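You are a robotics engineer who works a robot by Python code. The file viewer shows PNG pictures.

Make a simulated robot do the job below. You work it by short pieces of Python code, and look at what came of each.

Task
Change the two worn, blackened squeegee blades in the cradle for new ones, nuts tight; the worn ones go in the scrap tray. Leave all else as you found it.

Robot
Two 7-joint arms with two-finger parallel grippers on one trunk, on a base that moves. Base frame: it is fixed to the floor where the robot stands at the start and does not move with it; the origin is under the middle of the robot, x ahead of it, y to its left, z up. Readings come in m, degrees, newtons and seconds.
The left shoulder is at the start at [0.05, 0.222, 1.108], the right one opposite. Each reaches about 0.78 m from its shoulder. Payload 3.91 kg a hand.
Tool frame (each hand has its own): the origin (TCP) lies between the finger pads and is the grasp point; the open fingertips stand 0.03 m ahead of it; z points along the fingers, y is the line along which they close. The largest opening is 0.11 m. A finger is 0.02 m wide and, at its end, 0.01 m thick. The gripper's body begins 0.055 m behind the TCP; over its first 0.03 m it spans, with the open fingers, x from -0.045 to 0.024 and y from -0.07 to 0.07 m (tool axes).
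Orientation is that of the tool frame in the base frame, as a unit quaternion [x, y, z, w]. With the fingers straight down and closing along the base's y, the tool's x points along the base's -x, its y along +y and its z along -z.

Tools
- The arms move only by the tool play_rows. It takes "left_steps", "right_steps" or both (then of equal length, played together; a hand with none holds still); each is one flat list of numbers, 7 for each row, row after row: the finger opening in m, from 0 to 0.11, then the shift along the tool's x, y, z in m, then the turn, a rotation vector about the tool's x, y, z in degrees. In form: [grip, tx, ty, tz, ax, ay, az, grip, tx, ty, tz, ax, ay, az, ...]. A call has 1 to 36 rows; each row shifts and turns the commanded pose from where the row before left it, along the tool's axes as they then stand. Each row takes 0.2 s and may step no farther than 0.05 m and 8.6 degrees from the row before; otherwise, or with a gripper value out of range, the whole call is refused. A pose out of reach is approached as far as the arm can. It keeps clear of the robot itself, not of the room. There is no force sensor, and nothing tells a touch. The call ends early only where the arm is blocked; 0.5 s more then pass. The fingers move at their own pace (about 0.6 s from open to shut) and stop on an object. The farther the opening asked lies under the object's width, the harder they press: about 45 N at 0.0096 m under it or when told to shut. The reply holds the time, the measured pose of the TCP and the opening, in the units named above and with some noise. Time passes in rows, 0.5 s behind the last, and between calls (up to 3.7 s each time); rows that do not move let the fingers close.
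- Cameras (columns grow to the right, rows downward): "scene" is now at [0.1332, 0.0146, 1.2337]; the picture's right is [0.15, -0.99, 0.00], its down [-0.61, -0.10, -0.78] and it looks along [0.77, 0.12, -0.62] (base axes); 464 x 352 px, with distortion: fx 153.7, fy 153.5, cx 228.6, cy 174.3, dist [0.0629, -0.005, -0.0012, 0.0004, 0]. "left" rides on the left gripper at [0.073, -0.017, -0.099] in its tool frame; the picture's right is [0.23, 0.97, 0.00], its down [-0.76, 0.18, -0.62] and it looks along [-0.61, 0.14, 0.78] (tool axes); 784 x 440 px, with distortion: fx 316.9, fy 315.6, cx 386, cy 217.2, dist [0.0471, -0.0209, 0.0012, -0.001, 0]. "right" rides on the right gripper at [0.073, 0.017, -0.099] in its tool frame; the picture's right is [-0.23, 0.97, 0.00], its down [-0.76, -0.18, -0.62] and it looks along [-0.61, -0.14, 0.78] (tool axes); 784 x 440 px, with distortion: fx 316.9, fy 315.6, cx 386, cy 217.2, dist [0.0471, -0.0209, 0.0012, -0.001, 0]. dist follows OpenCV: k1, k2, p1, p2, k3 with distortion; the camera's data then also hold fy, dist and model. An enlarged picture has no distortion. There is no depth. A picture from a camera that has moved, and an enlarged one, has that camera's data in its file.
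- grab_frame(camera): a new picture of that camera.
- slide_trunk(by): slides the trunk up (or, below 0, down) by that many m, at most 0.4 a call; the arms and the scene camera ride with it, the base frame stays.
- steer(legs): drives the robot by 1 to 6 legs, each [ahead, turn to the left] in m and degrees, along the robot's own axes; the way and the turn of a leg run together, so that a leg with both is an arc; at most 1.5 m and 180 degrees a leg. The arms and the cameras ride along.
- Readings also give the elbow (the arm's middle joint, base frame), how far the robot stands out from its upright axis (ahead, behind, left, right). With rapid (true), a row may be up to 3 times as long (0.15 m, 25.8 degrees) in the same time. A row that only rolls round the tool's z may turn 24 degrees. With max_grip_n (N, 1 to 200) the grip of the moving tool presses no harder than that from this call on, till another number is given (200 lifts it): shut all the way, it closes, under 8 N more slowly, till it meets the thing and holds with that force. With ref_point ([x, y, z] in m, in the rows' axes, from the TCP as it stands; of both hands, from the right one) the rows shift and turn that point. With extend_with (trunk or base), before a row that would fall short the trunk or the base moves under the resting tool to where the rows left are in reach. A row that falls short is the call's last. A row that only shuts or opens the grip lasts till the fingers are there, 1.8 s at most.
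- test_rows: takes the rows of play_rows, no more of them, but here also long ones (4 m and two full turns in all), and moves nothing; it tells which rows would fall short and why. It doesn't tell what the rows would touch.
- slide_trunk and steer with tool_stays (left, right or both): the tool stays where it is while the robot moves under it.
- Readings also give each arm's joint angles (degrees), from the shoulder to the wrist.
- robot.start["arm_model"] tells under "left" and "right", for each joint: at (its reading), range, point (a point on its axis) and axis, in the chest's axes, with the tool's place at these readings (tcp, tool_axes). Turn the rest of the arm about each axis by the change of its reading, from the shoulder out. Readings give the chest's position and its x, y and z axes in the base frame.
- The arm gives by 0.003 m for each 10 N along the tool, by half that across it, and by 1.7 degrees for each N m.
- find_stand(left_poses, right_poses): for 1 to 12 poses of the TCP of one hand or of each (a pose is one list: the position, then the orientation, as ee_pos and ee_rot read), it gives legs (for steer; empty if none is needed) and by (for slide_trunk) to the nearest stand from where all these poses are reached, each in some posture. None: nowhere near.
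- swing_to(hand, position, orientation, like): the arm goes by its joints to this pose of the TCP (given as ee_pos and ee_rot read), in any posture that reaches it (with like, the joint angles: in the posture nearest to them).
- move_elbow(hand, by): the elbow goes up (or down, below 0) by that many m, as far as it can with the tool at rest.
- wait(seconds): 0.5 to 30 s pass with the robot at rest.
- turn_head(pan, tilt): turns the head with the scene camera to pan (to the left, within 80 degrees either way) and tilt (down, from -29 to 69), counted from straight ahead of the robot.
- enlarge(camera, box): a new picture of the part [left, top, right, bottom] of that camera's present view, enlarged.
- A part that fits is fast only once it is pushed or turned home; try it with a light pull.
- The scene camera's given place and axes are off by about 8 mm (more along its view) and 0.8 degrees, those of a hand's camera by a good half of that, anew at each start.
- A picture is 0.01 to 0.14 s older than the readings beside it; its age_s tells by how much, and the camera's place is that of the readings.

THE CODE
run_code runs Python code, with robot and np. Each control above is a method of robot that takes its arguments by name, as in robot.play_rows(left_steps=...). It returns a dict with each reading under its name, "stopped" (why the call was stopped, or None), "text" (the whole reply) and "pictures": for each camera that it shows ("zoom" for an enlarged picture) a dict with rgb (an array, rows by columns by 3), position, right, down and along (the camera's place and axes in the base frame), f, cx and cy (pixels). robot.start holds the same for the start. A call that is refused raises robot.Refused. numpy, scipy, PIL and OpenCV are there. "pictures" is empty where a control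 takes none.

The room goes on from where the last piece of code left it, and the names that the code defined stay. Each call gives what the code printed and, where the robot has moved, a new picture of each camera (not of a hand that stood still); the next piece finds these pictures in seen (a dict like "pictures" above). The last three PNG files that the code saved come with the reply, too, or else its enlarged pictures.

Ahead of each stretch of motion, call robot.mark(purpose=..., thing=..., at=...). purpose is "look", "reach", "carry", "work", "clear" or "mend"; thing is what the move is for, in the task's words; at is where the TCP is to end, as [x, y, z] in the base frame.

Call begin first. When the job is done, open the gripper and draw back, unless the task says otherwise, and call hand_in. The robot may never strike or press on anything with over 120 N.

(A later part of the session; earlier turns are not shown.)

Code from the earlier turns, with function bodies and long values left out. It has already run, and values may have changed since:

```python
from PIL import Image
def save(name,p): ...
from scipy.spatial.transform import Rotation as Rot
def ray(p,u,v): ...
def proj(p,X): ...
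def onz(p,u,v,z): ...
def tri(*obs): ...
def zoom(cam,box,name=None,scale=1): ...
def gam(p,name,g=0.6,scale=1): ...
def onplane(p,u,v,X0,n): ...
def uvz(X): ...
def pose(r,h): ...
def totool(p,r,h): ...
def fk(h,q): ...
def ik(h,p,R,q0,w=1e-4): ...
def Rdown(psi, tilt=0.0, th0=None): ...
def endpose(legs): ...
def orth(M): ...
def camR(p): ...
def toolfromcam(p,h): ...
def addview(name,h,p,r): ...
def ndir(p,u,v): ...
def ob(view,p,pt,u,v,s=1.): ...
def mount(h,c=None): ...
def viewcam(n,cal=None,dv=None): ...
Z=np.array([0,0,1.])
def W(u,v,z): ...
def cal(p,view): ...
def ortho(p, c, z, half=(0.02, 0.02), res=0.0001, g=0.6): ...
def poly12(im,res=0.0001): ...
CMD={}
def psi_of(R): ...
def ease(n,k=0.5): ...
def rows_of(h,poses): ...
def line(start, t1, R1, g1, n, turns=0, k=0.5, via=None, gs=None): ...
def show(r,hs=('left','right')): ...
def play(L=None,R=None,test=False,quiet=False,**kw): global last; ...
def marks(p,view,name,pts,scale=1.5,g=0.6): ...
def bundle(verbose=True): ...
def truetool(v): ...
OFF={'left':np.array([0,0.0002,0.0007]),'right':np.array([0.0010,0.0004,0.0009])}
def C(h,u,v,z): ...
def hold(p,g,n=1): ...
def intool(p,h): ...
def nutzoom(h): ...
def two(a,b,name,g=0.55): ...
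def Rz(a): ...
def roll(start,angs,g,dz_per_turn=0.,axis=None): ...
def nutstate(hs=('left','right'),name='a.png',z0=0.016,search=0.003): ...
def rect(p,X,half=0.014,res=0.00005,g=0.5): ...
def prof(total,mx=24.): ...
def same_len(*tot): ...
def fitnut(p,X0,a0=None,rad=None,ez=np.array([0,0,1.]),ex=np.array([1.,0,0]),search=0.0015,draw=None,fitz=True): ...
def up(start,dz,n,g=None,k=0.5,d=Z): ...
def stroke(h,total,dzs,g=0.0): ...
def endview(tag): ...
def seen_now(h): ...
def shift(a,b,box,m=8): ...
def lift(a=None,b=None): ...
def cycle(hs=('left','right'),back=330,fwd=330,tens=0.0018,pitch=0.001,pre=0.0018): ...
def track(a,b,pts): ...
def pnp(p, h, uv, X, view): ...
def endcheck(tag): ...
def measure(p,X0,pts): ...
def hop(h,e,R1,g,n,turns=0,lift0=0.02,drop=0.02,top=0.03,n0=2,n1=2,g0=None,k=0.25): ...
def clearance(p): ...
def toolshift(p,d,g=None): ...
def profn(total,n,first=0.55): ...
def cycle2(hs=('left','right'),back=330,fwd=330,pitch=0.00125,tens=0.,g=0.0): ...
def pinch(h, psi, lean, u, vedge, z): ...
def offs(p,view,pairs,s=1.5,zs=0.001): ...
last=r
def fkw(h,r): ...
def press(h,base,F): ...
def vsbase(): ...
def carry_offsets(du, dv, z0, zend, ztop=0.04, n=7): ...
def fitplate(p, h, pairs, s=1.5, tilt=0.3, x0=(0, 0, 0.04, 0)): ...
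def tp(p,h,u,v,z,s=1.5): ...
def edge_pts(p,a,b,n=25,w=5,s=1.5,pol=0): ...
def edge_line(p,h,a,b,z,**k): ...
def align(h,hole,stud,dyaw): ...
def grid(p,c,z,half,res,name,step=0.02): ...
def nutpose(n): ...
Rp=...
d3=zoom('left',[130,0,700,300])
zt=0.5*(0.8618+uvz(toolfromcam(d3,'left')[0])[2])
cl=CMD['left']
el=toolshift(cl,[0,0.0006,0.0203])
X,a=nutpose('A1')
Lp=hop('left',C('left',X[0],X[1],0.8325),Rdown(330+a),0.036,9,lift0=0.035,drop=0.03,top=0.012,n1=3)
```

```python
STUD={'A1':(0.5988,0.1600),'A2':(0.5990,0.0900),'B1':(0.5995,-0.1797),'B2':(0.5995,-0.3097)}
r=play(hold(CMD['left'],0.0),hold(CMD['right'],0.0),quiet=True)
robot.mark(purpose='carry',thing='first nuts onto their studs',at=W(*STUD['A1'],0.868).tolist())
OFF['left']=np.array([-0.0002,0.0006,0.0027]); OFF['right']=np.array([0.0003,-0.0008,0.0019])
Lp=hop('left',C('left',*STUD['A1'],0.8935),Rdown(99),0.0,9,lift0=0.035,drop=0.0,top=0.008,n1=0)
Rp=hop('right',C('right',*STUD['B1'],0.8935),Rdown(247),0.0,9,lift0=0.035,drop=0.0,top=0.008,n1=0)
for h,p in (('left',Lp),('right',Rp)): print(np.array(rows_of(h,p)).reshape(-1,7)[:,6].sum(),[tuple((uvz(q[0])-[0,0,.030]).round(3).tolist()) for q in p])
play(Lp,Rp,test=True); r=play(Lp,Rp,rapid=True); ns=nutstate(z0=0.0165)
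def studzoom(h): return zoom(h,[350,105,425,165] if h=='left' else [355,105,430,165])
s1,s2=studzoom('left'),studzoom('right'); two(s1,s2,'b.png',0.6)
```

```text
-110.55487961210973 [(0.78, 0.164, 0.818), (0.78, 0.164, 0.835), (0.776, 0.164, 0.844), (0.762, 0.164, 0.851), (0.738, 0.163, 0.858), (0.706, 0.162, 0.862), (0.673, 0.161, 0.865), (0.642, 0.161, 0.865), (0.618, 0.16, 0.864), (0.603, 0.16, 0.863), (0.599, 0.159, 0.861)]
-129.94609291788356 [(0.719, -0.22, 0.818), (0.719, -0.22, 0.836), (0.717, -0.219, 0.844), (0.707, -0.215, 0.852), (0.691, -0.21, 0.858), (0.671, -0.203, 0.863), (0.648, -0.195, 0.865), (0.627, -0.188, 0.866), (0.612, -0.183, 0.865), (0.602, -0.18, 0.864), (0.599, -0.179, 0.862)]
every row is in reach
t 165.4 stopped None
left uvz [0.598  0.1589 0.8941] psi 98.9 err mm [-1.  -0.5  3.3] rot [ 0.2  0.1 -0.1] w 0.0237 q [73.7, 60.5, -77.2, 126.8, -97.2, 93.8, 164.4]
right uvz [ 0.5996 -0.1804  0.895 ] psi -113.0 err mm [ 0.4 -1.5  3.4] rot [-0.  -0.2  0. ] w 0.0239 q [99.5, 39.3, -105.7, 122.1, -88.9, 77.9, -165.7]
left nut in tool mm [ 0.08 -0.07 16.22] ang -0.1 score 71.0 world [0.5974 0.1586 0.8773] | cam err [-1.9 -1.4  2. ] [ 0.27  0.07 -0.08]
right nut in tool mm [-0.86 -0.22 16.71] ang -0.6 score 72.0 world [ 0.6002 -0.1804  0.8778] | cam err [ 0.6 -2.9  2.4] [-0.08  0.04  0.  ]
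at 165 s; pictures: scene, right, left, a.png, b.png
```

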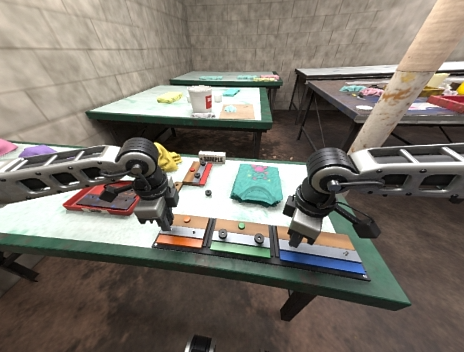

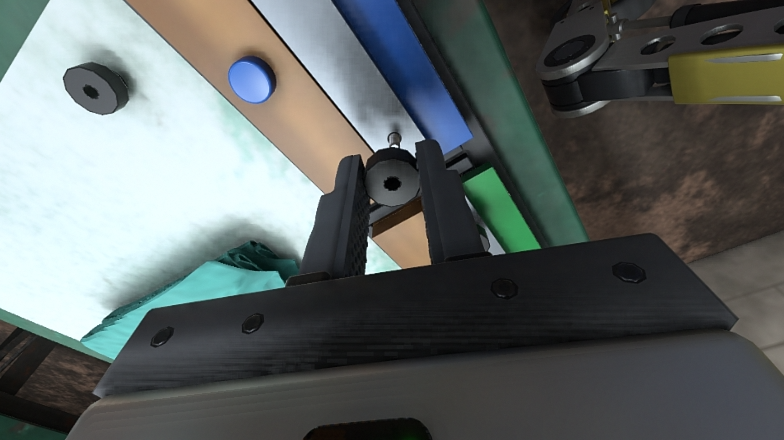

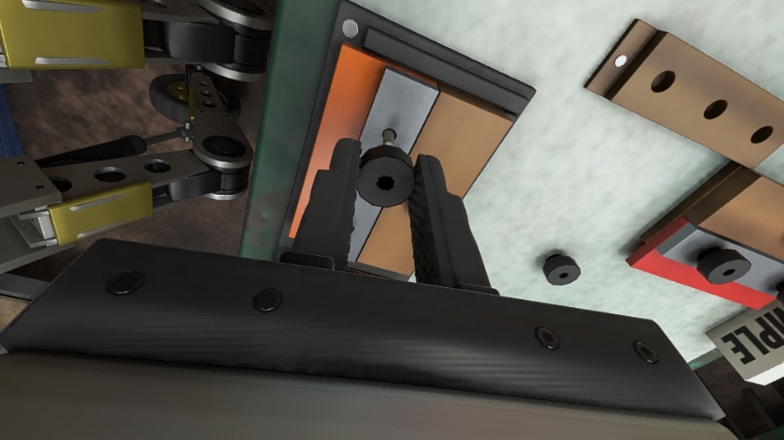

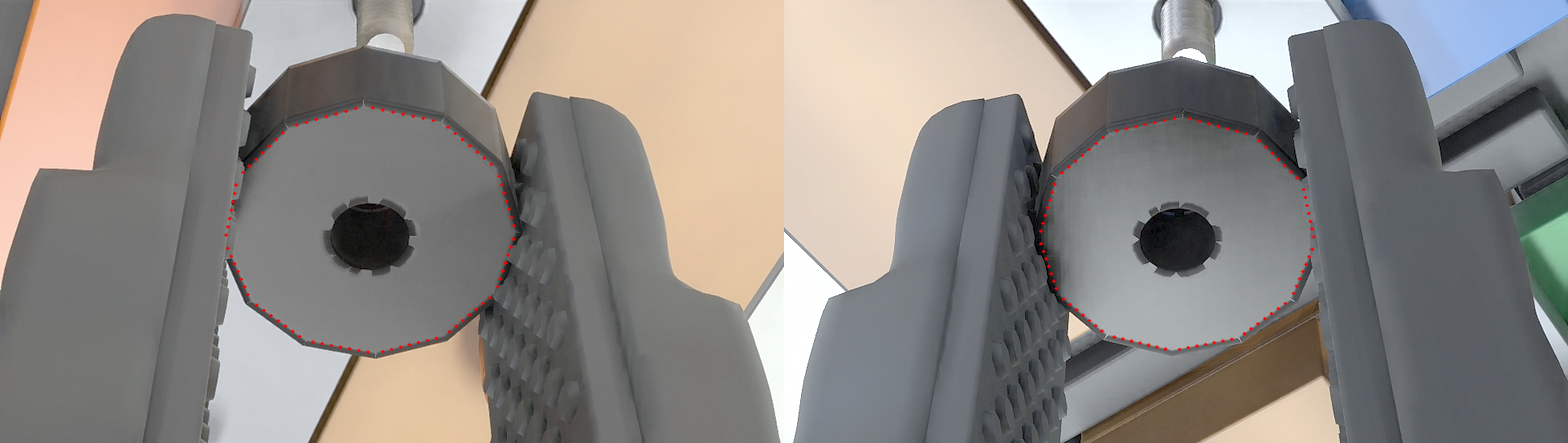

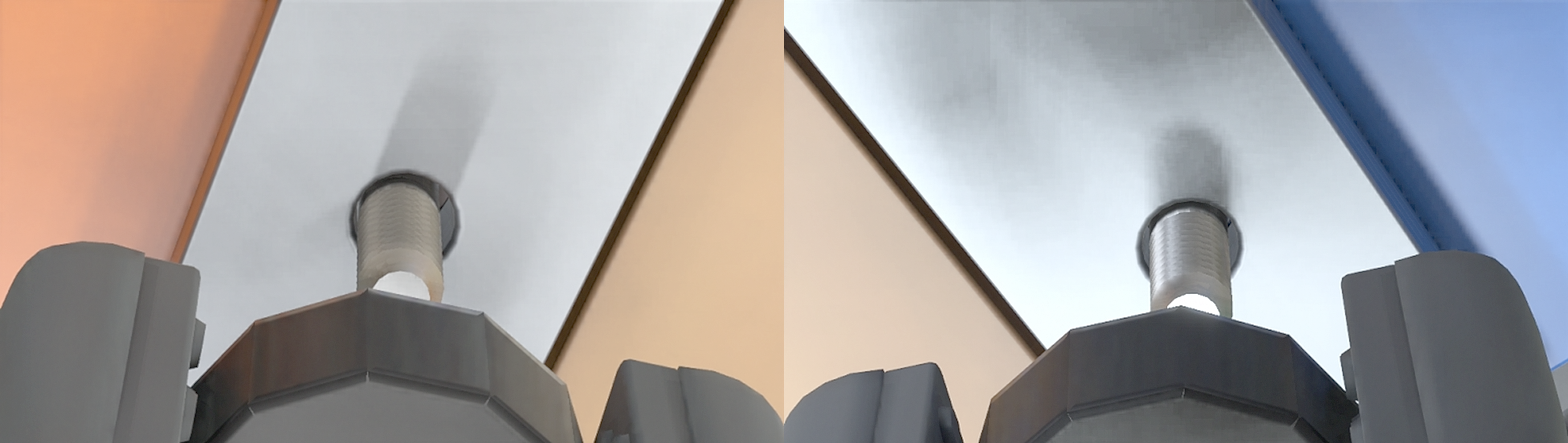

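```python
def studloc(h,p,top,e1,e2,hole=None):
    zt=0.5*(pose(last,h)[0][2]+toolfromcam(p,h)[0][2]); zc=zt-0.8305
    L=[]
    for a,b in (e1,e2):
        Q=np.array([tp(p,h,u,v,zc,1) for u,v in edge_pts(p,a,b,s=1,w=2.5)]); L.append(Q)
    d=np.linalg.svd(np.vstack([Q-Q.mean(0) for Q in L]))[2][0]; n=np.cross(Z,d); wdt=abs(np.median(L[0]@n)-np.median(L[1]@n))
    cam=mount(h)[0]; zc2=cam[2]+(zc-cam[2])*27.45/wdt
    print(h,'strip depth by readings %.2f, by width %.2f (width %.2f)'%(zc*1e3,zc2*1e3,wdt))
    zc=0.6*zc+0.4*zc2; X=tp(p,h,*top,zc-0.012,1); toward=np.r_[cam[:2]*1e3-X[:2],0]; X=X-2.1*toward/np.linalg.norm(toward)
    print('  stud',X,'hole',None if hole is None else tp(p,h,*hole,zc,1)); return X,zc
SL=studloc('left',s1,(401,271),((281,0),(185,255)),((722,0),(545,360)),(404,218)); SR=studloc('right',s2,(409,294),((0,50),(250,355)),((461,0),(628,250)),(405,243))
print(ns['left'][0]*1e3,ns['right'][0]*1e3)
```

```text
left strip depth by readings 62.97, by width 61.49 (width 27.71)
  stud [ 0.7448  1.5207 50.379 ] hole [ 1.2725  1.6826 62.379 ]
right strip depth by readings 63.99, by width 56.48 (width 28.76)
  stud [-0.5589  1.7517 48.9895] hole [-0.2103  1.6728 60.9895]
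[ 0.0837 -0.0681 16.2216] [-0.8647 -0.219  16.7098]
at 165 s; pictures: none, as the robot has not moved
```

```python
P={}
for h,d,dz in (('left',[0.0004,0.00165,0],0.8773-0.8510),('right',[-0.00085,0.00175,0],0.8775-0.8510)):
    c=toolshift(CMD[h],d); P[h]=[(c[0]-Z*dz*s,c[1],0.0) for s in (0.25,0.52,0.68,0.8,0.92,1.0)]
r=play(P['left'],P['right']); ns=nutstate(z0=0.0165)
```

```text
t 167.0 stopped None
left uvz [0.5998 0.1619 0.8689] psi 98.8 err mm [-0.8  1.8  4.4] rot [ 0.1  0.1 -0.2] w 0.0237 q [70.5, 60.4, -79.0, 125.6, -101.2, 90.8, 163.3]
right uvz [ 0.5975 -0.1795  0.868 ] psi -113.0 err mm [-0.4 -2.   2.9] rot [-0.1 -0.1  0. ] w 0.0233 q [96.2, 38.3, -107.8, 121.4, -93.2, 75.6, -164.4]
left nut in tool mm [ 0.13 -0.09 16.14] ang -0.1 score 71.0 world [0.6    0.1606 0.8514] | cam err [-0.1 -1.   1.6] [ 0.14  0.19 -0.17]
right nut in tool mm [-0.17 -0.18 16.46] ang -3.5 score 69.0 world [ 0.5985 -0.1798  0.851 ] | cam err [ 1.1 -2.8  1.8] [-0.05  0.04 -0.14]
at 167 s; pictures: scene, right, left, a.png
```

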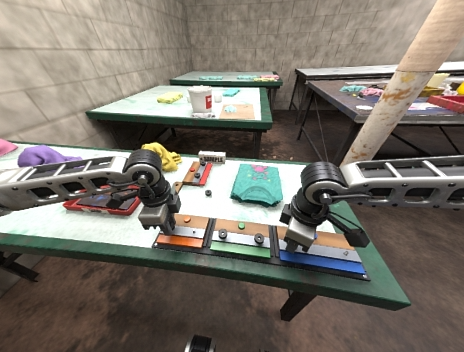

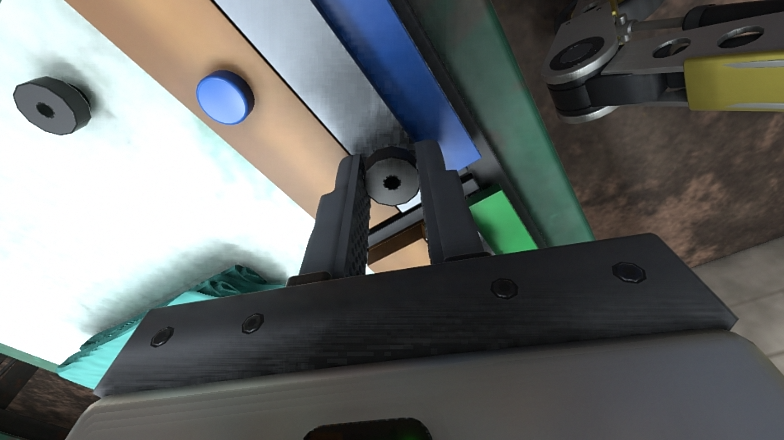

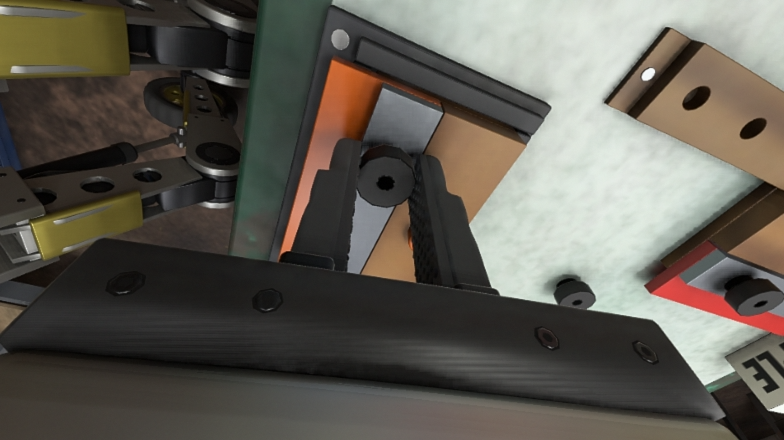

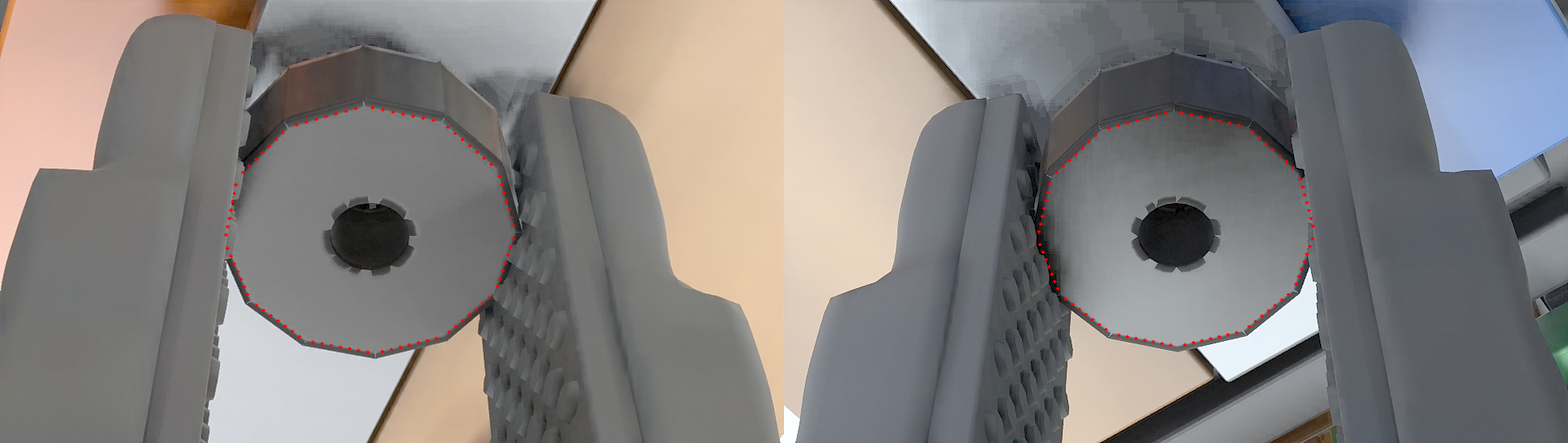

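```python
robot.mark(purpose='work',thing='screw on and tighten the first nuts',at=W(*STUD['A1'],0.864).tolist())
P={}
for h in ('left','right'):
    a=[-8,-16]+profn(-306,14,0.9); P[h]=[(p[0]-Z*0.0008,p[1],0.0) for p in roll(CMD[h],a,0.0,0.00125)]
r=play(P['left'],P['right'],rapid=True); ns=nutstate(z0=0.0165)
```

```text
t 170.8 stopped None
left uvz [0.5998 0.1617 0.8662] psi 129.2 err mm [-0.7  1.6  3.6] rot [-0.   0.2  0.2] w 0.0237 q [83.2, 61.0, -93.1, 125.6, -97.8, 84.6, -165.3]
right uvz [ 0.5974 -0.1787  0.8666] psi -83.4 err mm [-0.6 -1.3  3.4] rot [-0.1 -0.1 -0.4] w 0.0231 q [90.6, 39.4, -101.2, 121.5, -95.4, 80.6, 165.6]
left nut in tool mm [ 0.02 -0.09 16.26] ang 0.1 score 71.0 world [0.6    0.1601 0.8495] | cam err [-0.2 -1.4  2.8] [-0.05  0.12  0.28]
right nut in tool mm [ 0.15 -0.17 16.34] ang -5.5 score 70.0 world [ 0.598  -0.1795  0.8499] | cam err [ 0.2 -2.5  2.7] [-0.1  -0.15 -0.37]
at 171 s; pictures: scene, right, left, a.png
```

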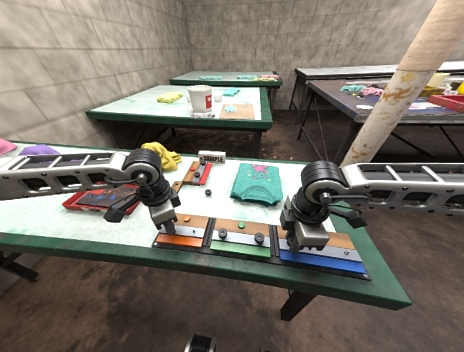

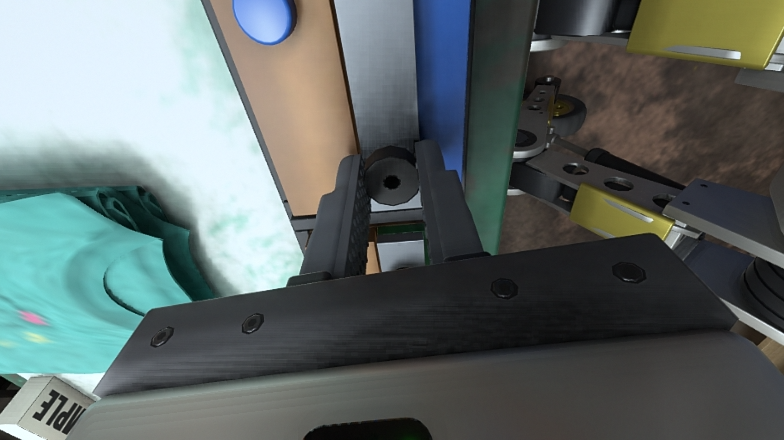

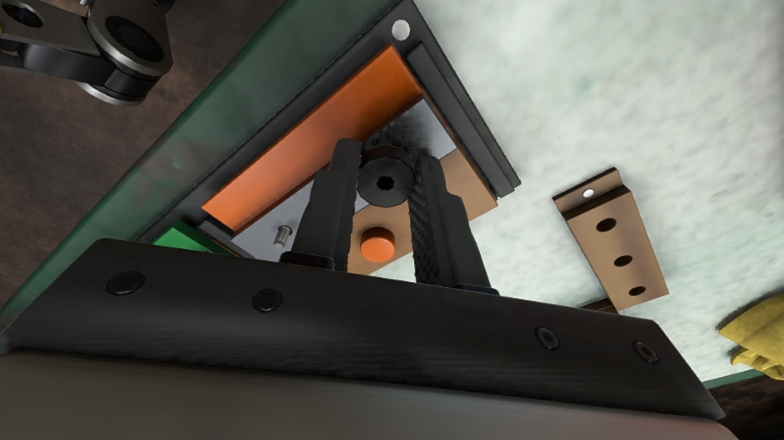

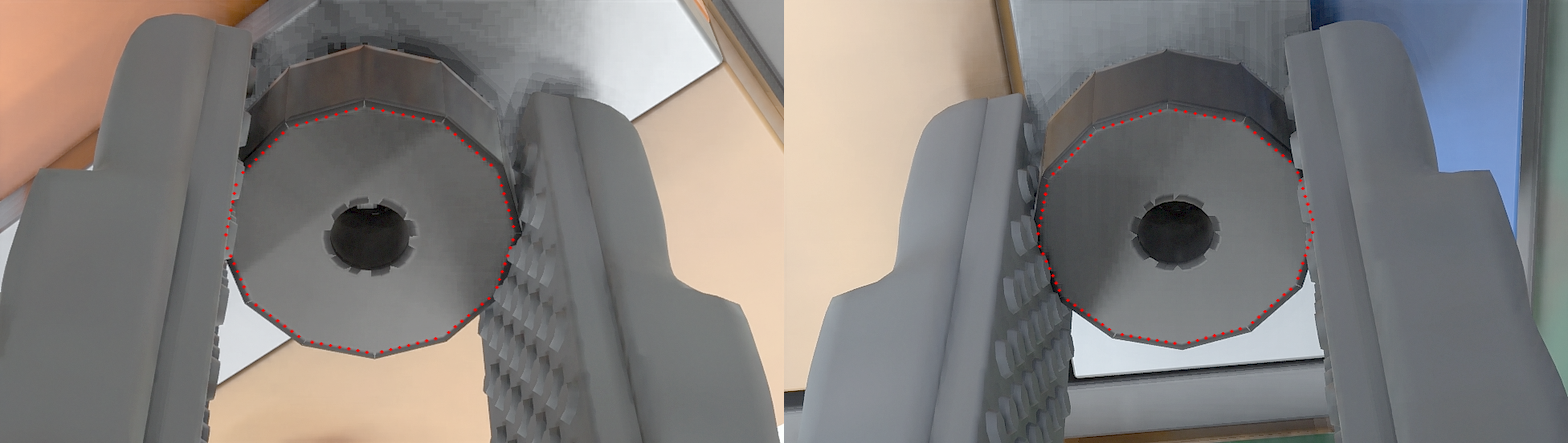

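```python
def windback(tot,g=0.034):
    P={h:hold(CMD[h],g)+roll(CMD[h],profn(t,15),g) for h,t in tot.items()}
    return play(P.get('left'),P.get('right'),rapid=True)
r=windback({'left':330,'right':335.5}); ns=nutstate(z0=0.016)
g1_=zoom('left',[280,0,580,230]); addview('L20','left',g1_,last); marks(g1_,'L20','b.png',['Acl_lf','Acl_lr','Abl_lf'],1.5)
```

```text
t 175.0 stopped None
left uvz [0.5992 0.1602 0.8635] psi 98.9 err mm [-1.3  0.1  0.9] rot [ 0.1 -0.1 -0.1] w 0.0341 q [71.4, 60.5, -80.8, 125.5, -101.5, 89.5, 163.6]
right uvz [ 0.5979 -0.178   0.8643] psi -107.3 err mm [-0.  -0.6  1.1] rot [ 0.1 -0.1  0.2] w 0.0341 q [96.9, 38.0, -109.0, 121.5, -93.2, 74.5, -169.9]
left nut in tool mm [ 0.47 -0.65 13.82] ang -0.3 score 84.0 world [0.5996 0.1603 0.8499] | cam err [ 0.9 -0.4  1.5] [ 0.01 -0.09  0.02]
right nut in tool mm [ 0.54 -0.7  15.49] ang 0.6 score 83.0 world [ 0.5984 -0.1797  0.8493] | cam err [-0.  -2.4  2.1] [ 0.06 -0.09  0.15]
at 175 s; pictures: scene, right, left, a.png, b.png
```

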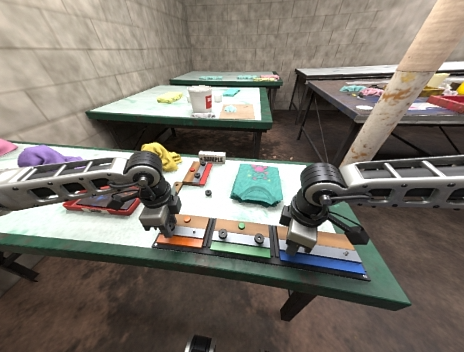

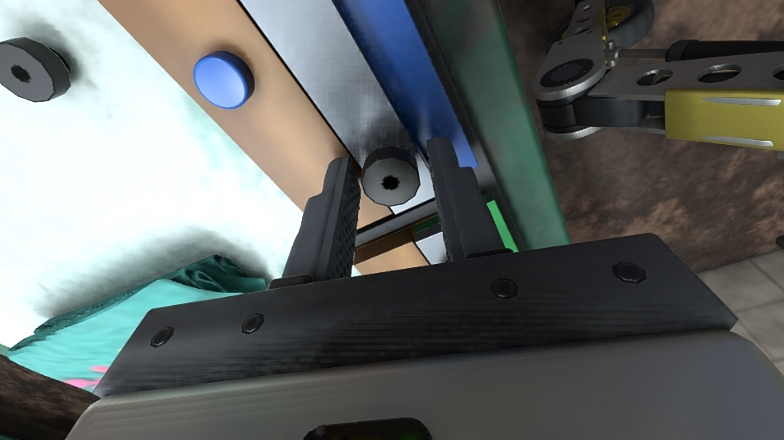

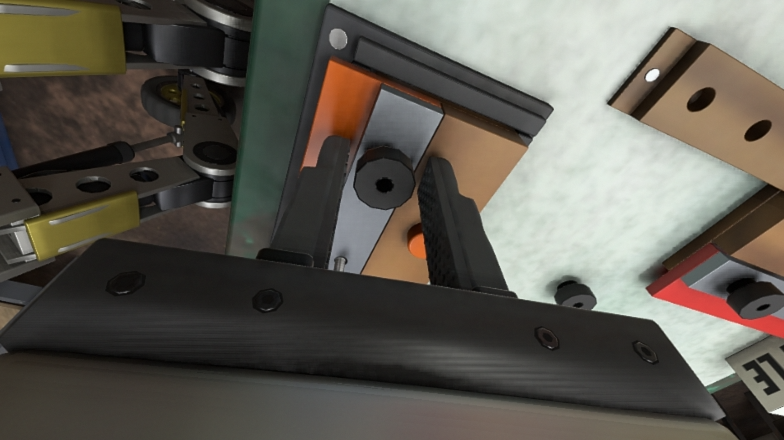

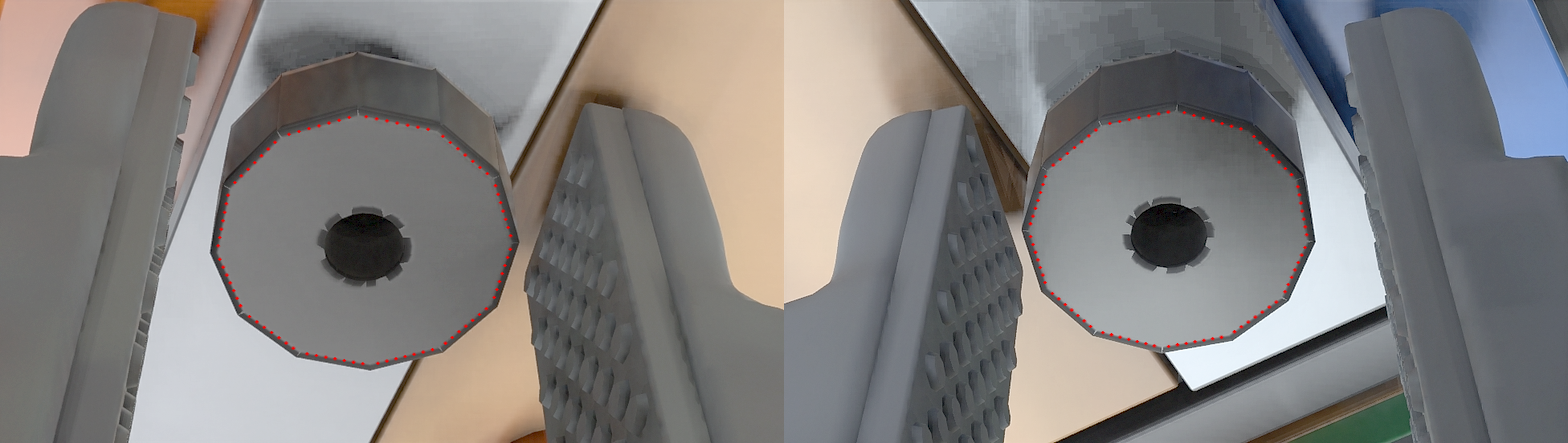

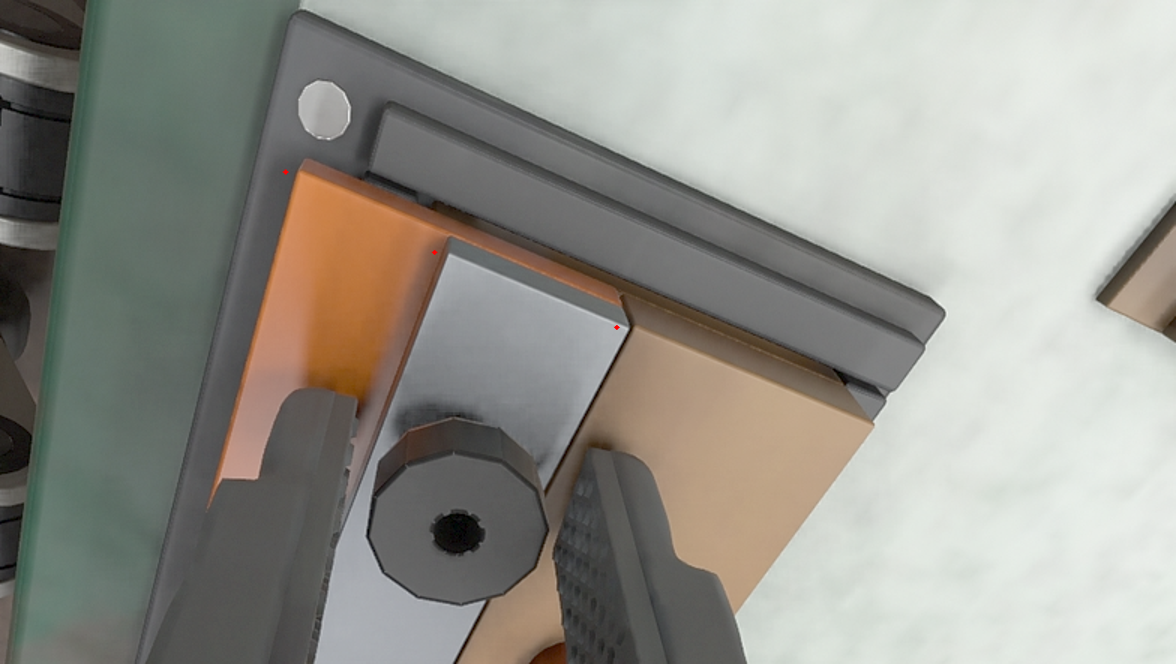

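```python
def regrip_turn(ns,tot,zt=0.0160,extra=0.0004,xb={'left':0.0,'right':-0.0004},back=True,pitch=0.00125):
    P={}; n=max(len(prof(t)) for t in tot.values())
    for h,t in tot.items():
        X,a,_=ns[h]; c=toolshift(CMD[h],[0.7*(X[0]-xb[h]),0.7*X[1],X[2]-zt],0.034); p=[c]+hold(c,0.0)
        p+=[(q[0]-Z*extra,q[1],0.0) for q in roll(p[-1],profn(-t,n),0.0,pitch)]; P[h]=p
    return play(P.get('left'),P.get('right'),rapid=True)
def angs(ns): return {h:(ns[h][1]+15)%30-15 for h in ns}
r=regrip_turn(ns,{'left':330,'right':330}); n2=nutstate(z0=0.016,name='a.png')
```

```text
t 179.1 stopped None
left uvz [0.5983 0.159  0.8653] psi 128.9 err mm [-1.8 -1.3  2.1] rot [ 0.   0.  -0.1] w 0.0237 q [81.5, 60.8, -92.3, 125.6, -99.0, 84.6, -165.4]
right uvz [ 0.5982 -0.1793  0.8654] psi -77.5 err mm [-0.  -1.1  3.3] rot [ 0.2  0.  -0. ] w 0.0246 q [89.9, 39.6, -101.4, 121.4, -96.1, 80.1, 159.5]
left nut in tool mm [ 0.54 -0.08 15.56] ang -0.8 score 73.0 world [0.5987 0.1591 0.8492] | cam err [-0.  -1.9  1. ] [ 0.01  0.05 -0.18]
right nut in tool mm [-0.13 -0.17 16.24] ang 0.4 score 76.0 world [ 0.5995 -0.179   0.849 ] | cam err [ 2.3 -0.9  3.1] [ 0.05 -0.15 -0.04]
at 179 s; pictures: scene, right, left, a.png
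```

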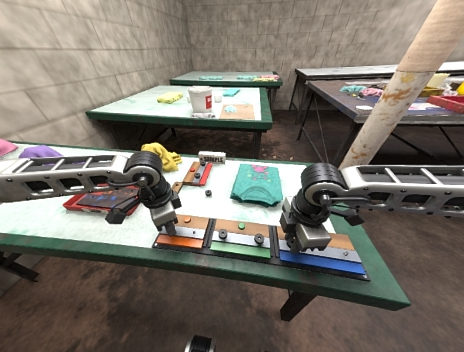

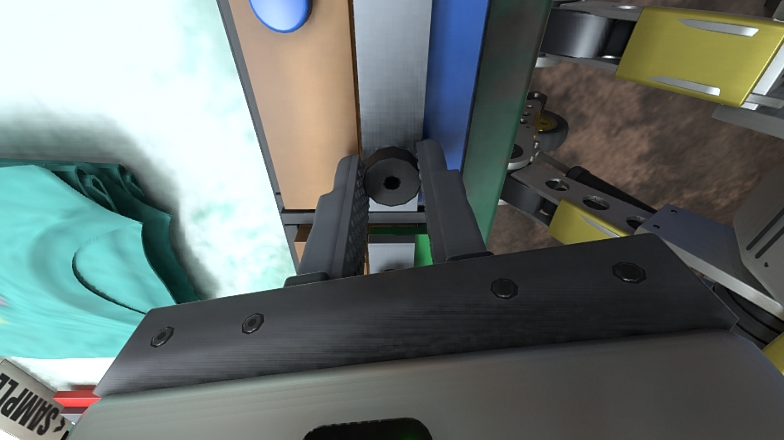

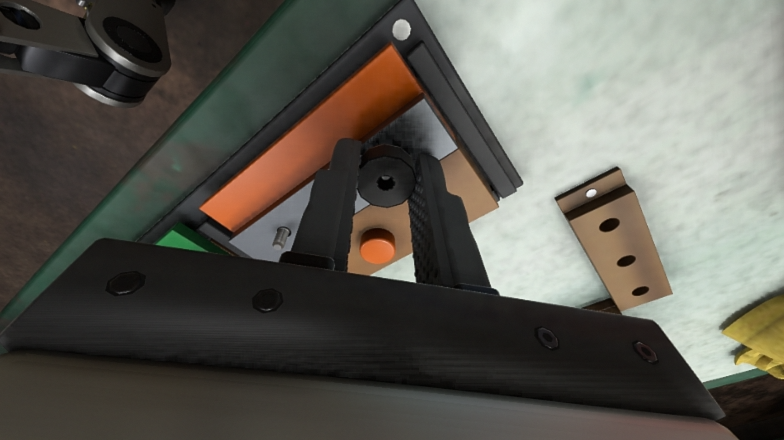

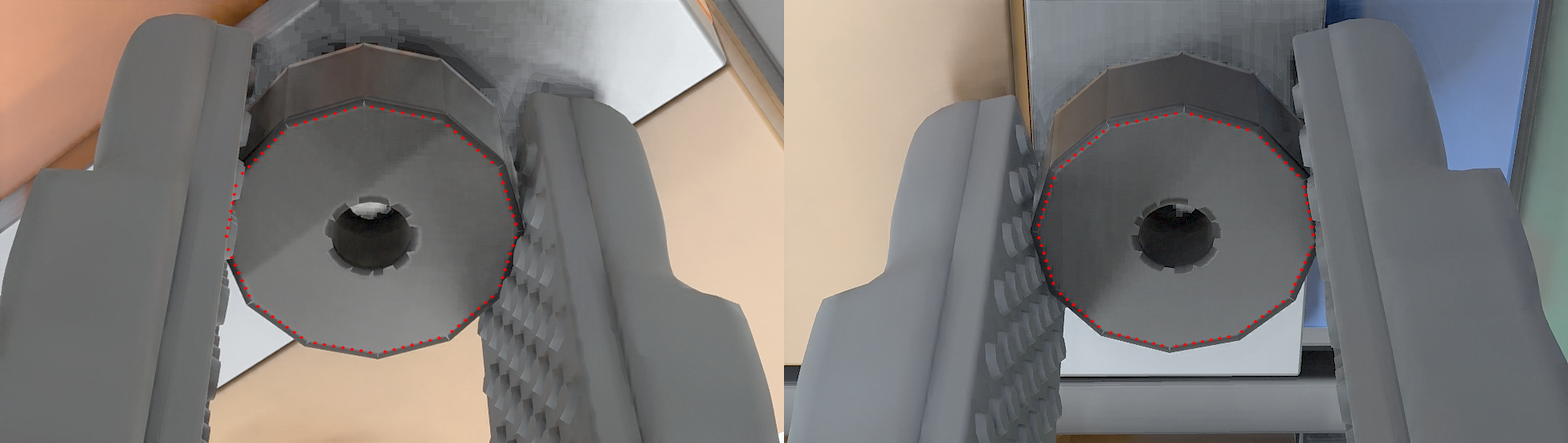

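```python
def full_cycle(ns,back,tot,extra=0.0):
    P={}; n=max(len(prof(t)) for t in tot.values())
    for h,t in tot.items():
        p=hold(CMD[h],0.034); p+=roll(p[-1],profn(back[h],15),0.034); p+=hold(p[-1],0.0)
        p+=[(q[0]-Z*extra,q[1],0.0) for q in roll(p[-1],profn(-t,n),0.0,0.00125)]; P[h]=p
    return play(P.get('left'),P.get('right'),rapid=True)
r=full_cycle(n2,{'left':330.5,'right':330},{'left':330,'right':330}); n3=nutstate(z0=0.016)
```

```text
t 186.3 stopped None
left uvz [0.5989 0.1609 0.8647] psi 129.4 err mm [-1.2  0.6  2.7] rot [ 0.  -0.2 -0.1] w 0.0246 q [80.8, 61.0, -91.6, 125.6, -99.3, 84.9, -165.2]
right uvz [ 0.5983 -0.1797  0.8625] psi -77.5 err mm [ 0.1 -1.5  1.5] rot [ 0.1  0.1 -0. ] w 0.0241 q [89.7, 39.6, -101.6, 121.3, -96.3, 80.0, 159.4]
left nut in tool mm [-0.37 -0.06 15.75] ang -4.4 score 77.0 world [0.5995 0.1604 0.8483] | cam err [-0.4  0.3  1.3] [ 0.14  0.07 -0.16]
right nut in tool mm [-0.52 -0.15 14.87] ang -4.7 score 70.0 world [ 0.5988 -0.1788  0.8472] | cam err [ 1.  -0.9  0.6] [ 0.01 -0.03  0.02]
at 186 s; pictures: scene, a.png
```

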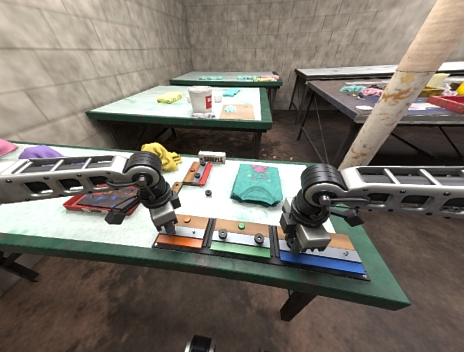

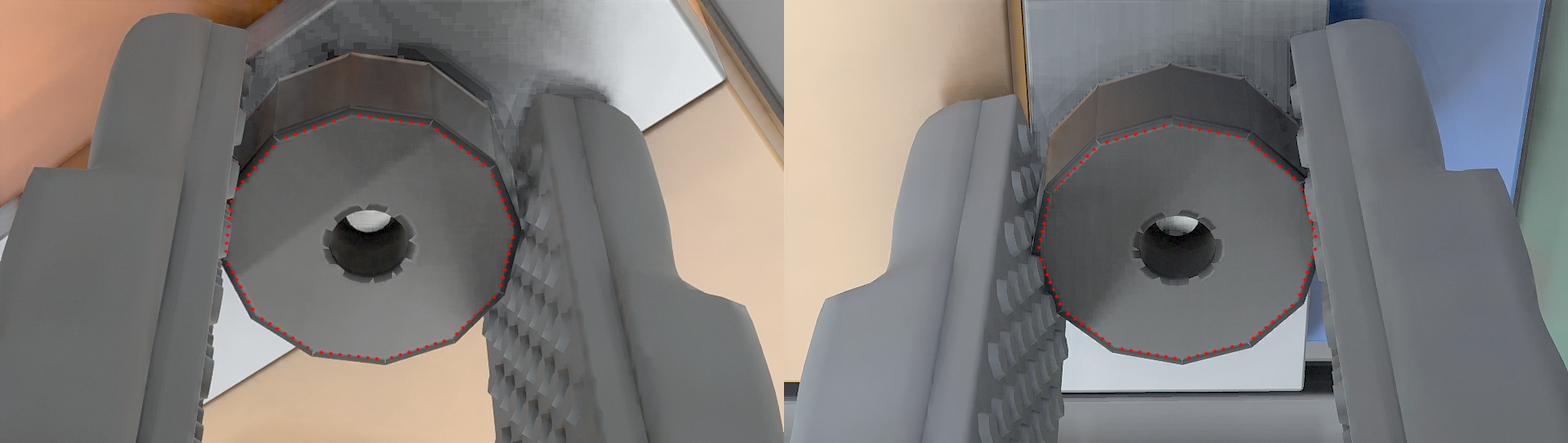

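```python
def lag():
    out={}
    for h in ('left','right'):
        p=nutzoom(h); a=[uvz(Rot.from_matrix(R@CMD[h][1].T).as_rotvec(degrees=True))[2] for R in (pose(last,h)[1],toolfromcam(p,h)[1],fkw(h,last)[1])]; out[h]=round(float(np.mean(a)),2)
    print('lag deg',out); return out
def pattern(h,X):
    p=intool(nutzoom(h),h); return rect(p,X,0.006,0.00004)
P={}
for h in ('left','right'):
    a=angs(n3)[h]; p=hold(CMD[h],0.034); p+=roll(p[-1],profn(210-a,10),0.034); p+=hold(p[-1],0.0)
    p+=roll(p[-1],[-12,-20,-20,-16,-12,-10],0.0,0.00125); P[h]=p
PAT={h:[pattern(h,n3[h][0])] for h in P}
r=play(P['left'],P['right']); n4=nutstate(z0=0.0155); lag()
for h in P: PAT[h].append(pattern(h,n4[h][0]))
Image.fromarray(np.vstack([np.hstack(PAT[h]) for h in PAT])).save('b.png')
```

```text
t 191.4 stopped None
left uvz [0.5993 0.1596 0.8636] psi -106.2 err mm [-0.7 -0.7  1.9] rot [ 0.2 -0.1 -0.1] w 0.023 q [77.8, 60.7, -88.1, 125.7, -100.1, 86.5, -40.6]
right uvz [ 0.5989 -0.1798  0.8617] psi 47.4 err mm [ 0.7 -1.6  1. ] rot [-0.3  0.   0.2] w 0.0248 q [93.0, 38.6, -105.2, 121.2, -95.0, 77.6, 35.2]
left nut in tool mm [-0.89 -0.03 15.77] ang -4.5 score 65.0 world [0.6    0.1598 0.8478] | cam err [ 0.1 -2.1  1.8] [ 0.16 -0.06 -0.13]
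right nut in tool mm [ 1.04  0.13 13.19] ang 0.5 score 43.0 world [ 0.5998 -0.1783  0.8485] | cam err [0.8 0.2 1. ] [-0.22 -0.08  0.  ]
lag deg {'left': -0.11, 'right': 0.09}
at 191 s; pictures: scene, right, left, a.png, b.png
```

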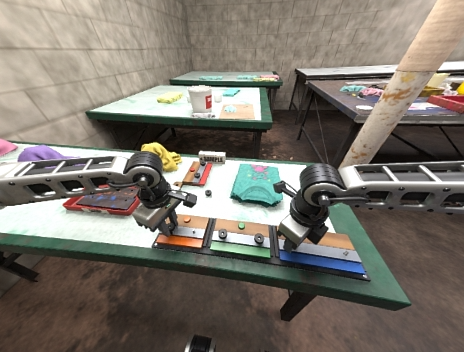

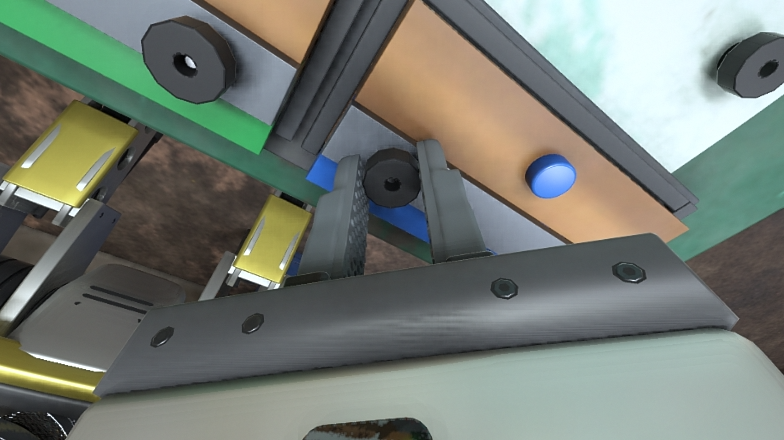

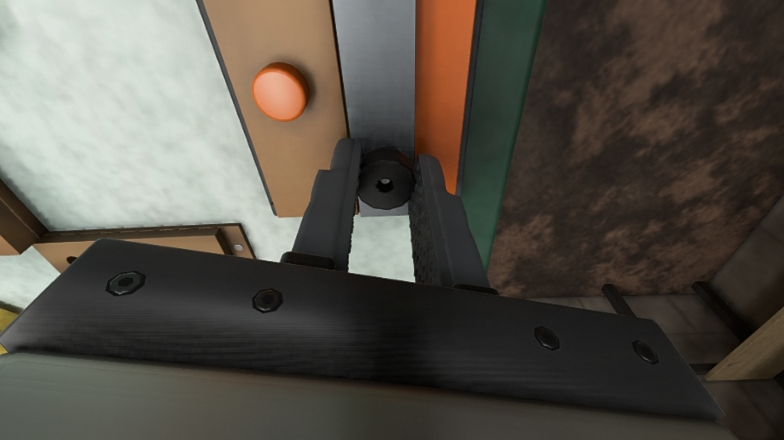

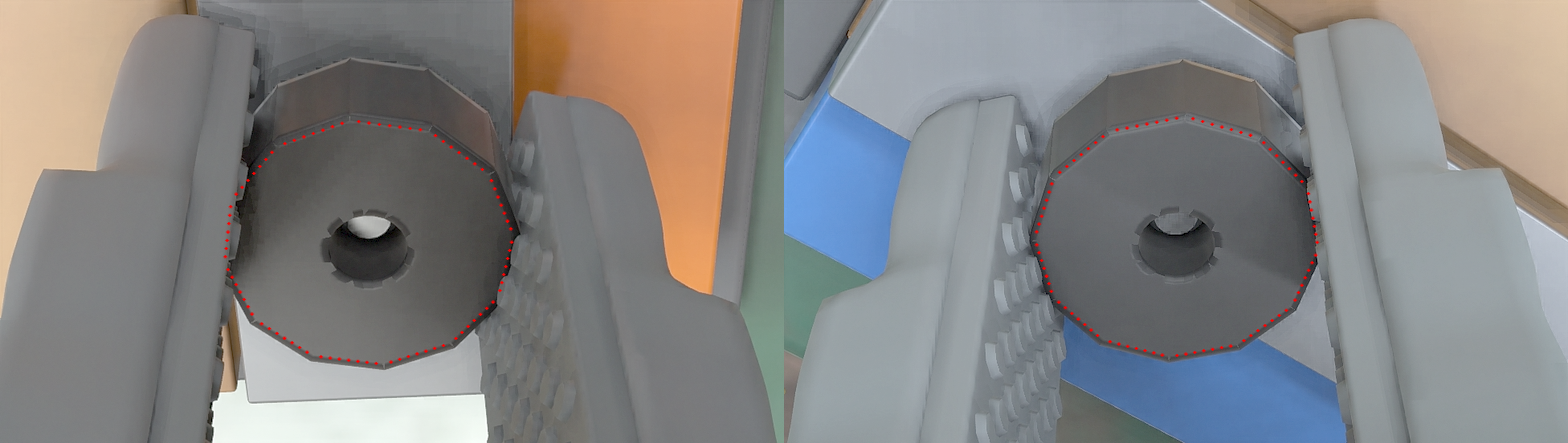

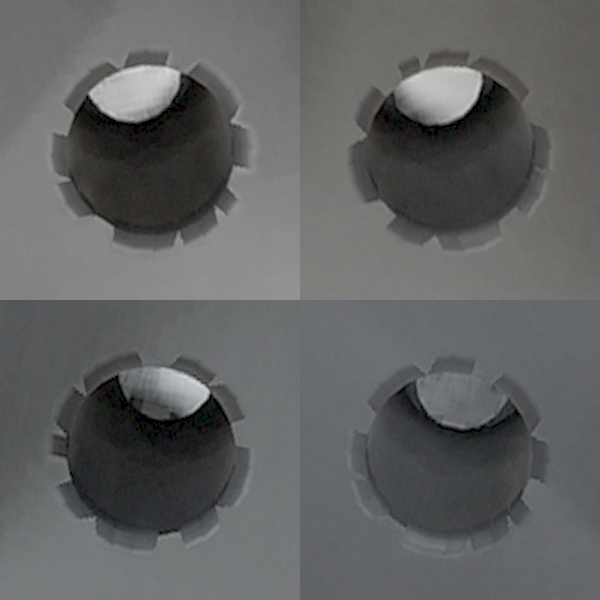

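```python
ns=nutstate(); lag()
pat0={h:pattern(h,ns[h][0]) for h in ns}
robot.mark(purpose='work',thing='tighten the first nuts',at=list(CMD['left'][0]))
r=play(roll(CMD['left'],[-12,-16,-12],0.0,0.00125),roll(CMD['right'],[-12,-16,-12],0.0,0.00125),rapid=True)
lag(); ns=nutstate(name='b.png')
pat1={h:pattern(h,ns[h][0]) for h in ns}
print(type(pat0['left']), getattr(pat0['left'],'shape',None))
Image.fromarray(np.vstack([np.hstack([pat0[h],pat1[h]]) for h in ns]).astype(np.uint8)).save('c.png')
```

```text
left nut in tool mm [-0.89 -0.03 15.76] ang -4.5 score 67.0 world [0.6    0.1598 0.8478] | cam err [ 0.1 -2.1  1.8] [ 0.16 -0.06 -0.13]
right nut in tool mm [ 0.15 -0.07 14.34] ang 0.6 score 64.0 world [ 0.599  -0.1788  0.8473] | cam err [0.8 0.2 1. ] [-0.22 -0.08  0.  ]
lag deg {'left': -0.11, 'right': 0.09}
t 192.3 stopped None
left uvz [0.5989 0.1611 0.864 ] psi -145.6 err mm [-1.2  0.8  2.4] rot [0.1 0.  0.5] w 0.0228 q [80.4, 60.9, -90.8, 125.7, -99.2, 85.5, -79.9]
right uvz [ 0.5989 -0.1781  0.8626] psi 7.8 err mm [0.7 0.1 2.1] rot [-0.2  0.   0.6] w 0.0248 q [93.0, 38.8, -104.9, 121.1, -94.8, 77.8, 74.3]
lag deg {'left': 0.57, 'right': 0.67}
left nut in tool mm [-0.56 -0.04 15.78] ang -7.4 score 67.0 world [0.599  0.1602 0.848 ] | cam err [-1.9 -1.7  1.9] [0.15 0.05 0.52]
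right nut in tool mm [ 0.35 -0.13 14.37] ang -0.7 score 74.0 world [ 0.5995 -0.1784  0.8481] | cam err [ 1.3 -0.7  1.7] [-0.12 -0.19  0.72]
<class 'numpy.ndarray'> (300, 300, 3)
at 192 s; pictures: scene, right, left, a.png, b.png, c.png
```

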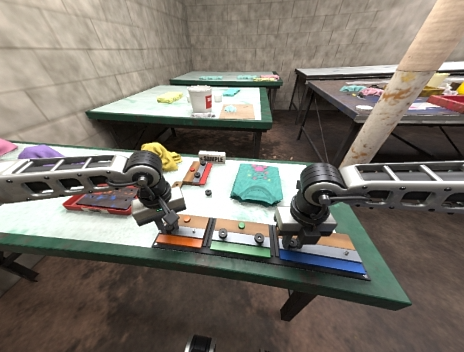

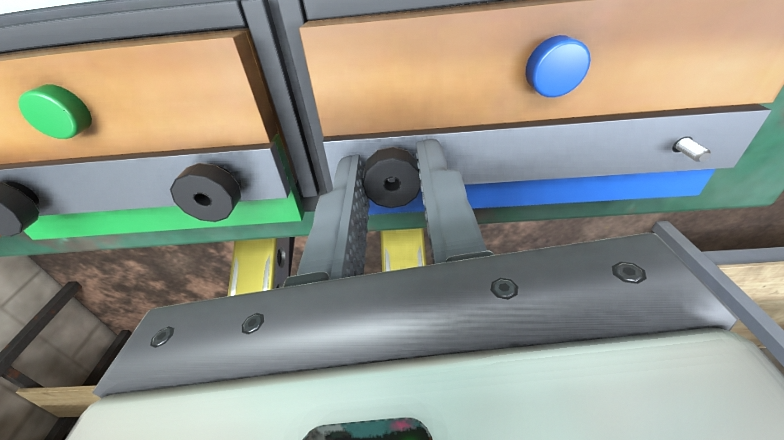

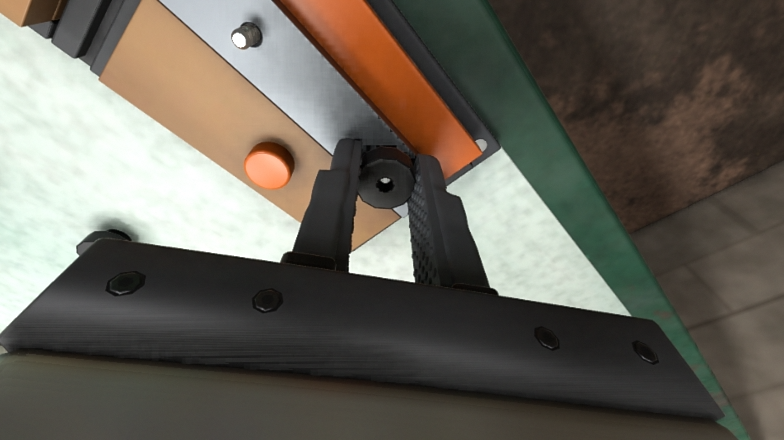

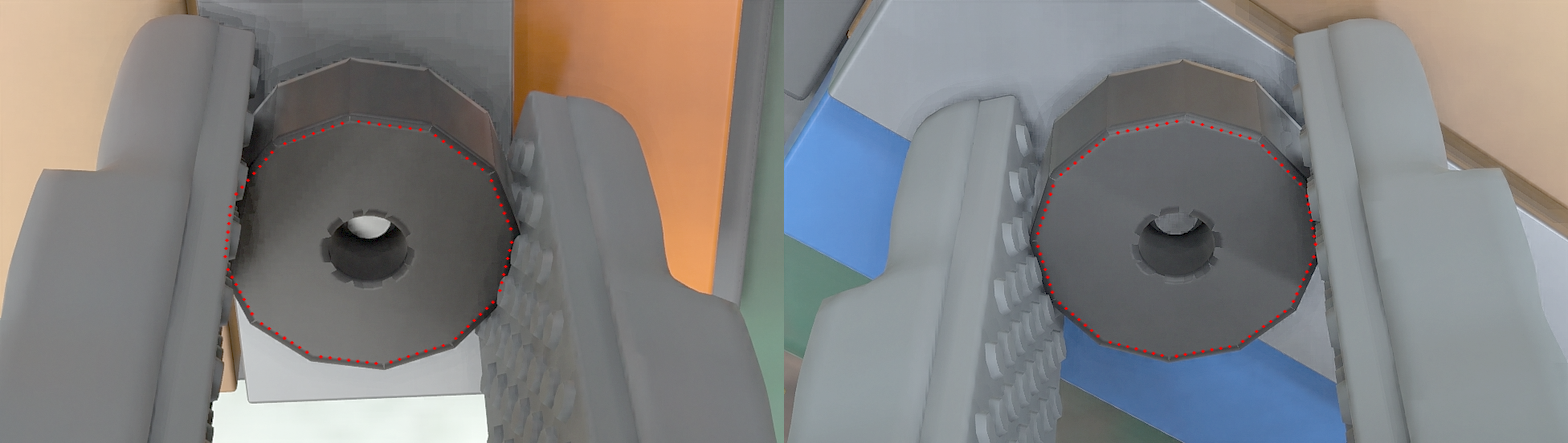

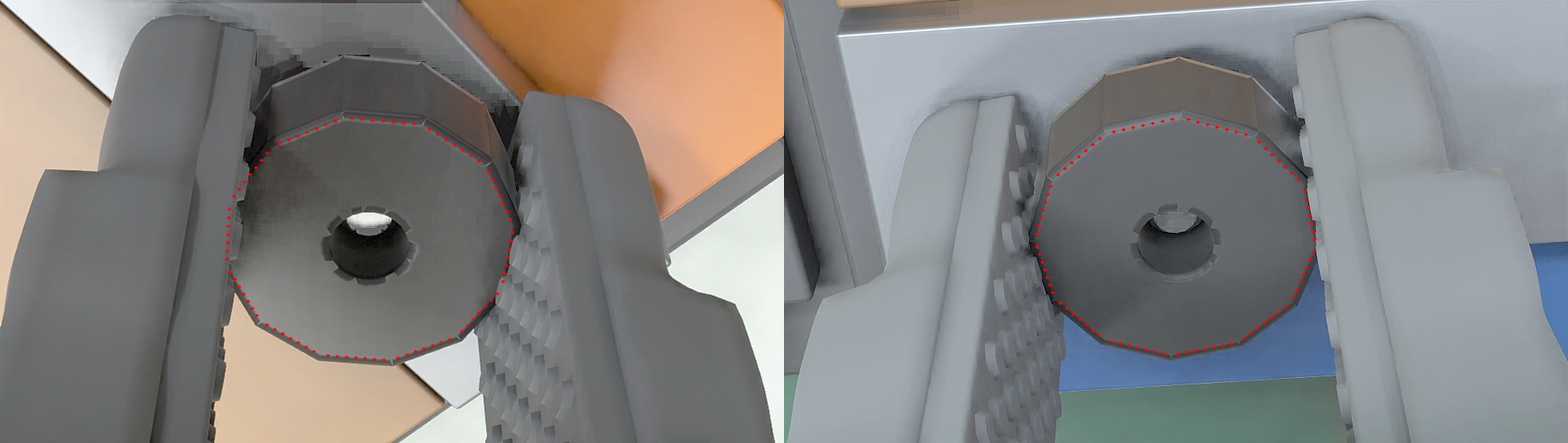

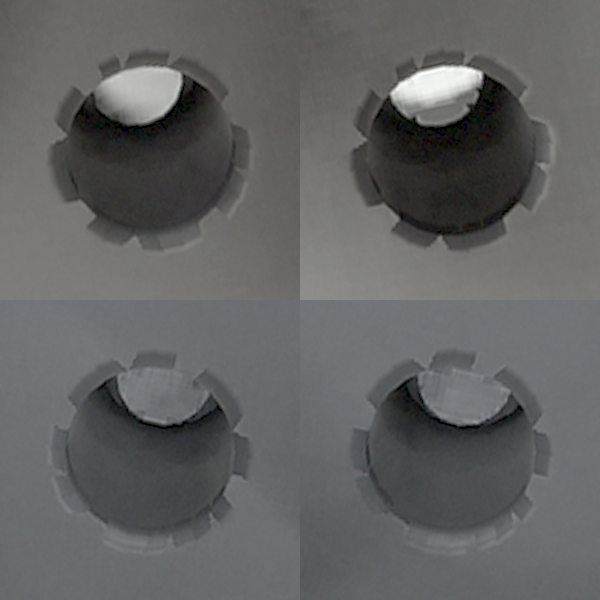

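```python
r=play(roll(CMD['left'],[-7,-7,-6],0.0,0.00125),roll(CMD['right'],[-7,-7,-6],0.0,0.00125),rapid=True)
lag(); ns=nutstate(name='b.png')
pat2={h:pattern(h,ns[h][0]) for h in ns}
Image.fromarray(np.vstack([np.hstack([pat0[h],pat1[h],pat2[h]]) for h in ns]).astype(np.uint8)).save('c.png')
```

```text
t 193.4 stopped None
left uvz [0.5991 0.1615 0.864 ] psi -165.0 err mm [-1.   1.2  2.5] rot [0.2 0.1 1.1] w 0.0232 q [80.5, 60.8, -90.9, 125.6, -99.1, 85.5, -99.4]
right uvz [ 0.5977 -0.1798  0.8622] psi -12.5 err mm [-0.5 -1.6  1.7] rot [ 0.1 -0.   0.3] w 0.0231 q [92.0, 39.2, -103.9, 121.4, -95.4, 78.5, 94.8]
lag deg {'left': 1.13, 'right': 0.3}
left nut in tool mm [-0.28 -0.05 15.68] ang -8.9 score 65.0 world [0.5995 0.1605 0.8472] | cam err [-0.7 -1.1  0.3] [0.22 0.18 1.12]
right nut in tool mm [ 1.34 -0.13 14.46] ang 9.0 score 58.0 world [ 0.6    -0.1796  0.8477] | cam err [ 1.4 -0.9  1.6] [ 0.03 -0.13  0.34]
at 193 s; pictures: scene, right, left, b.png, c.png
```

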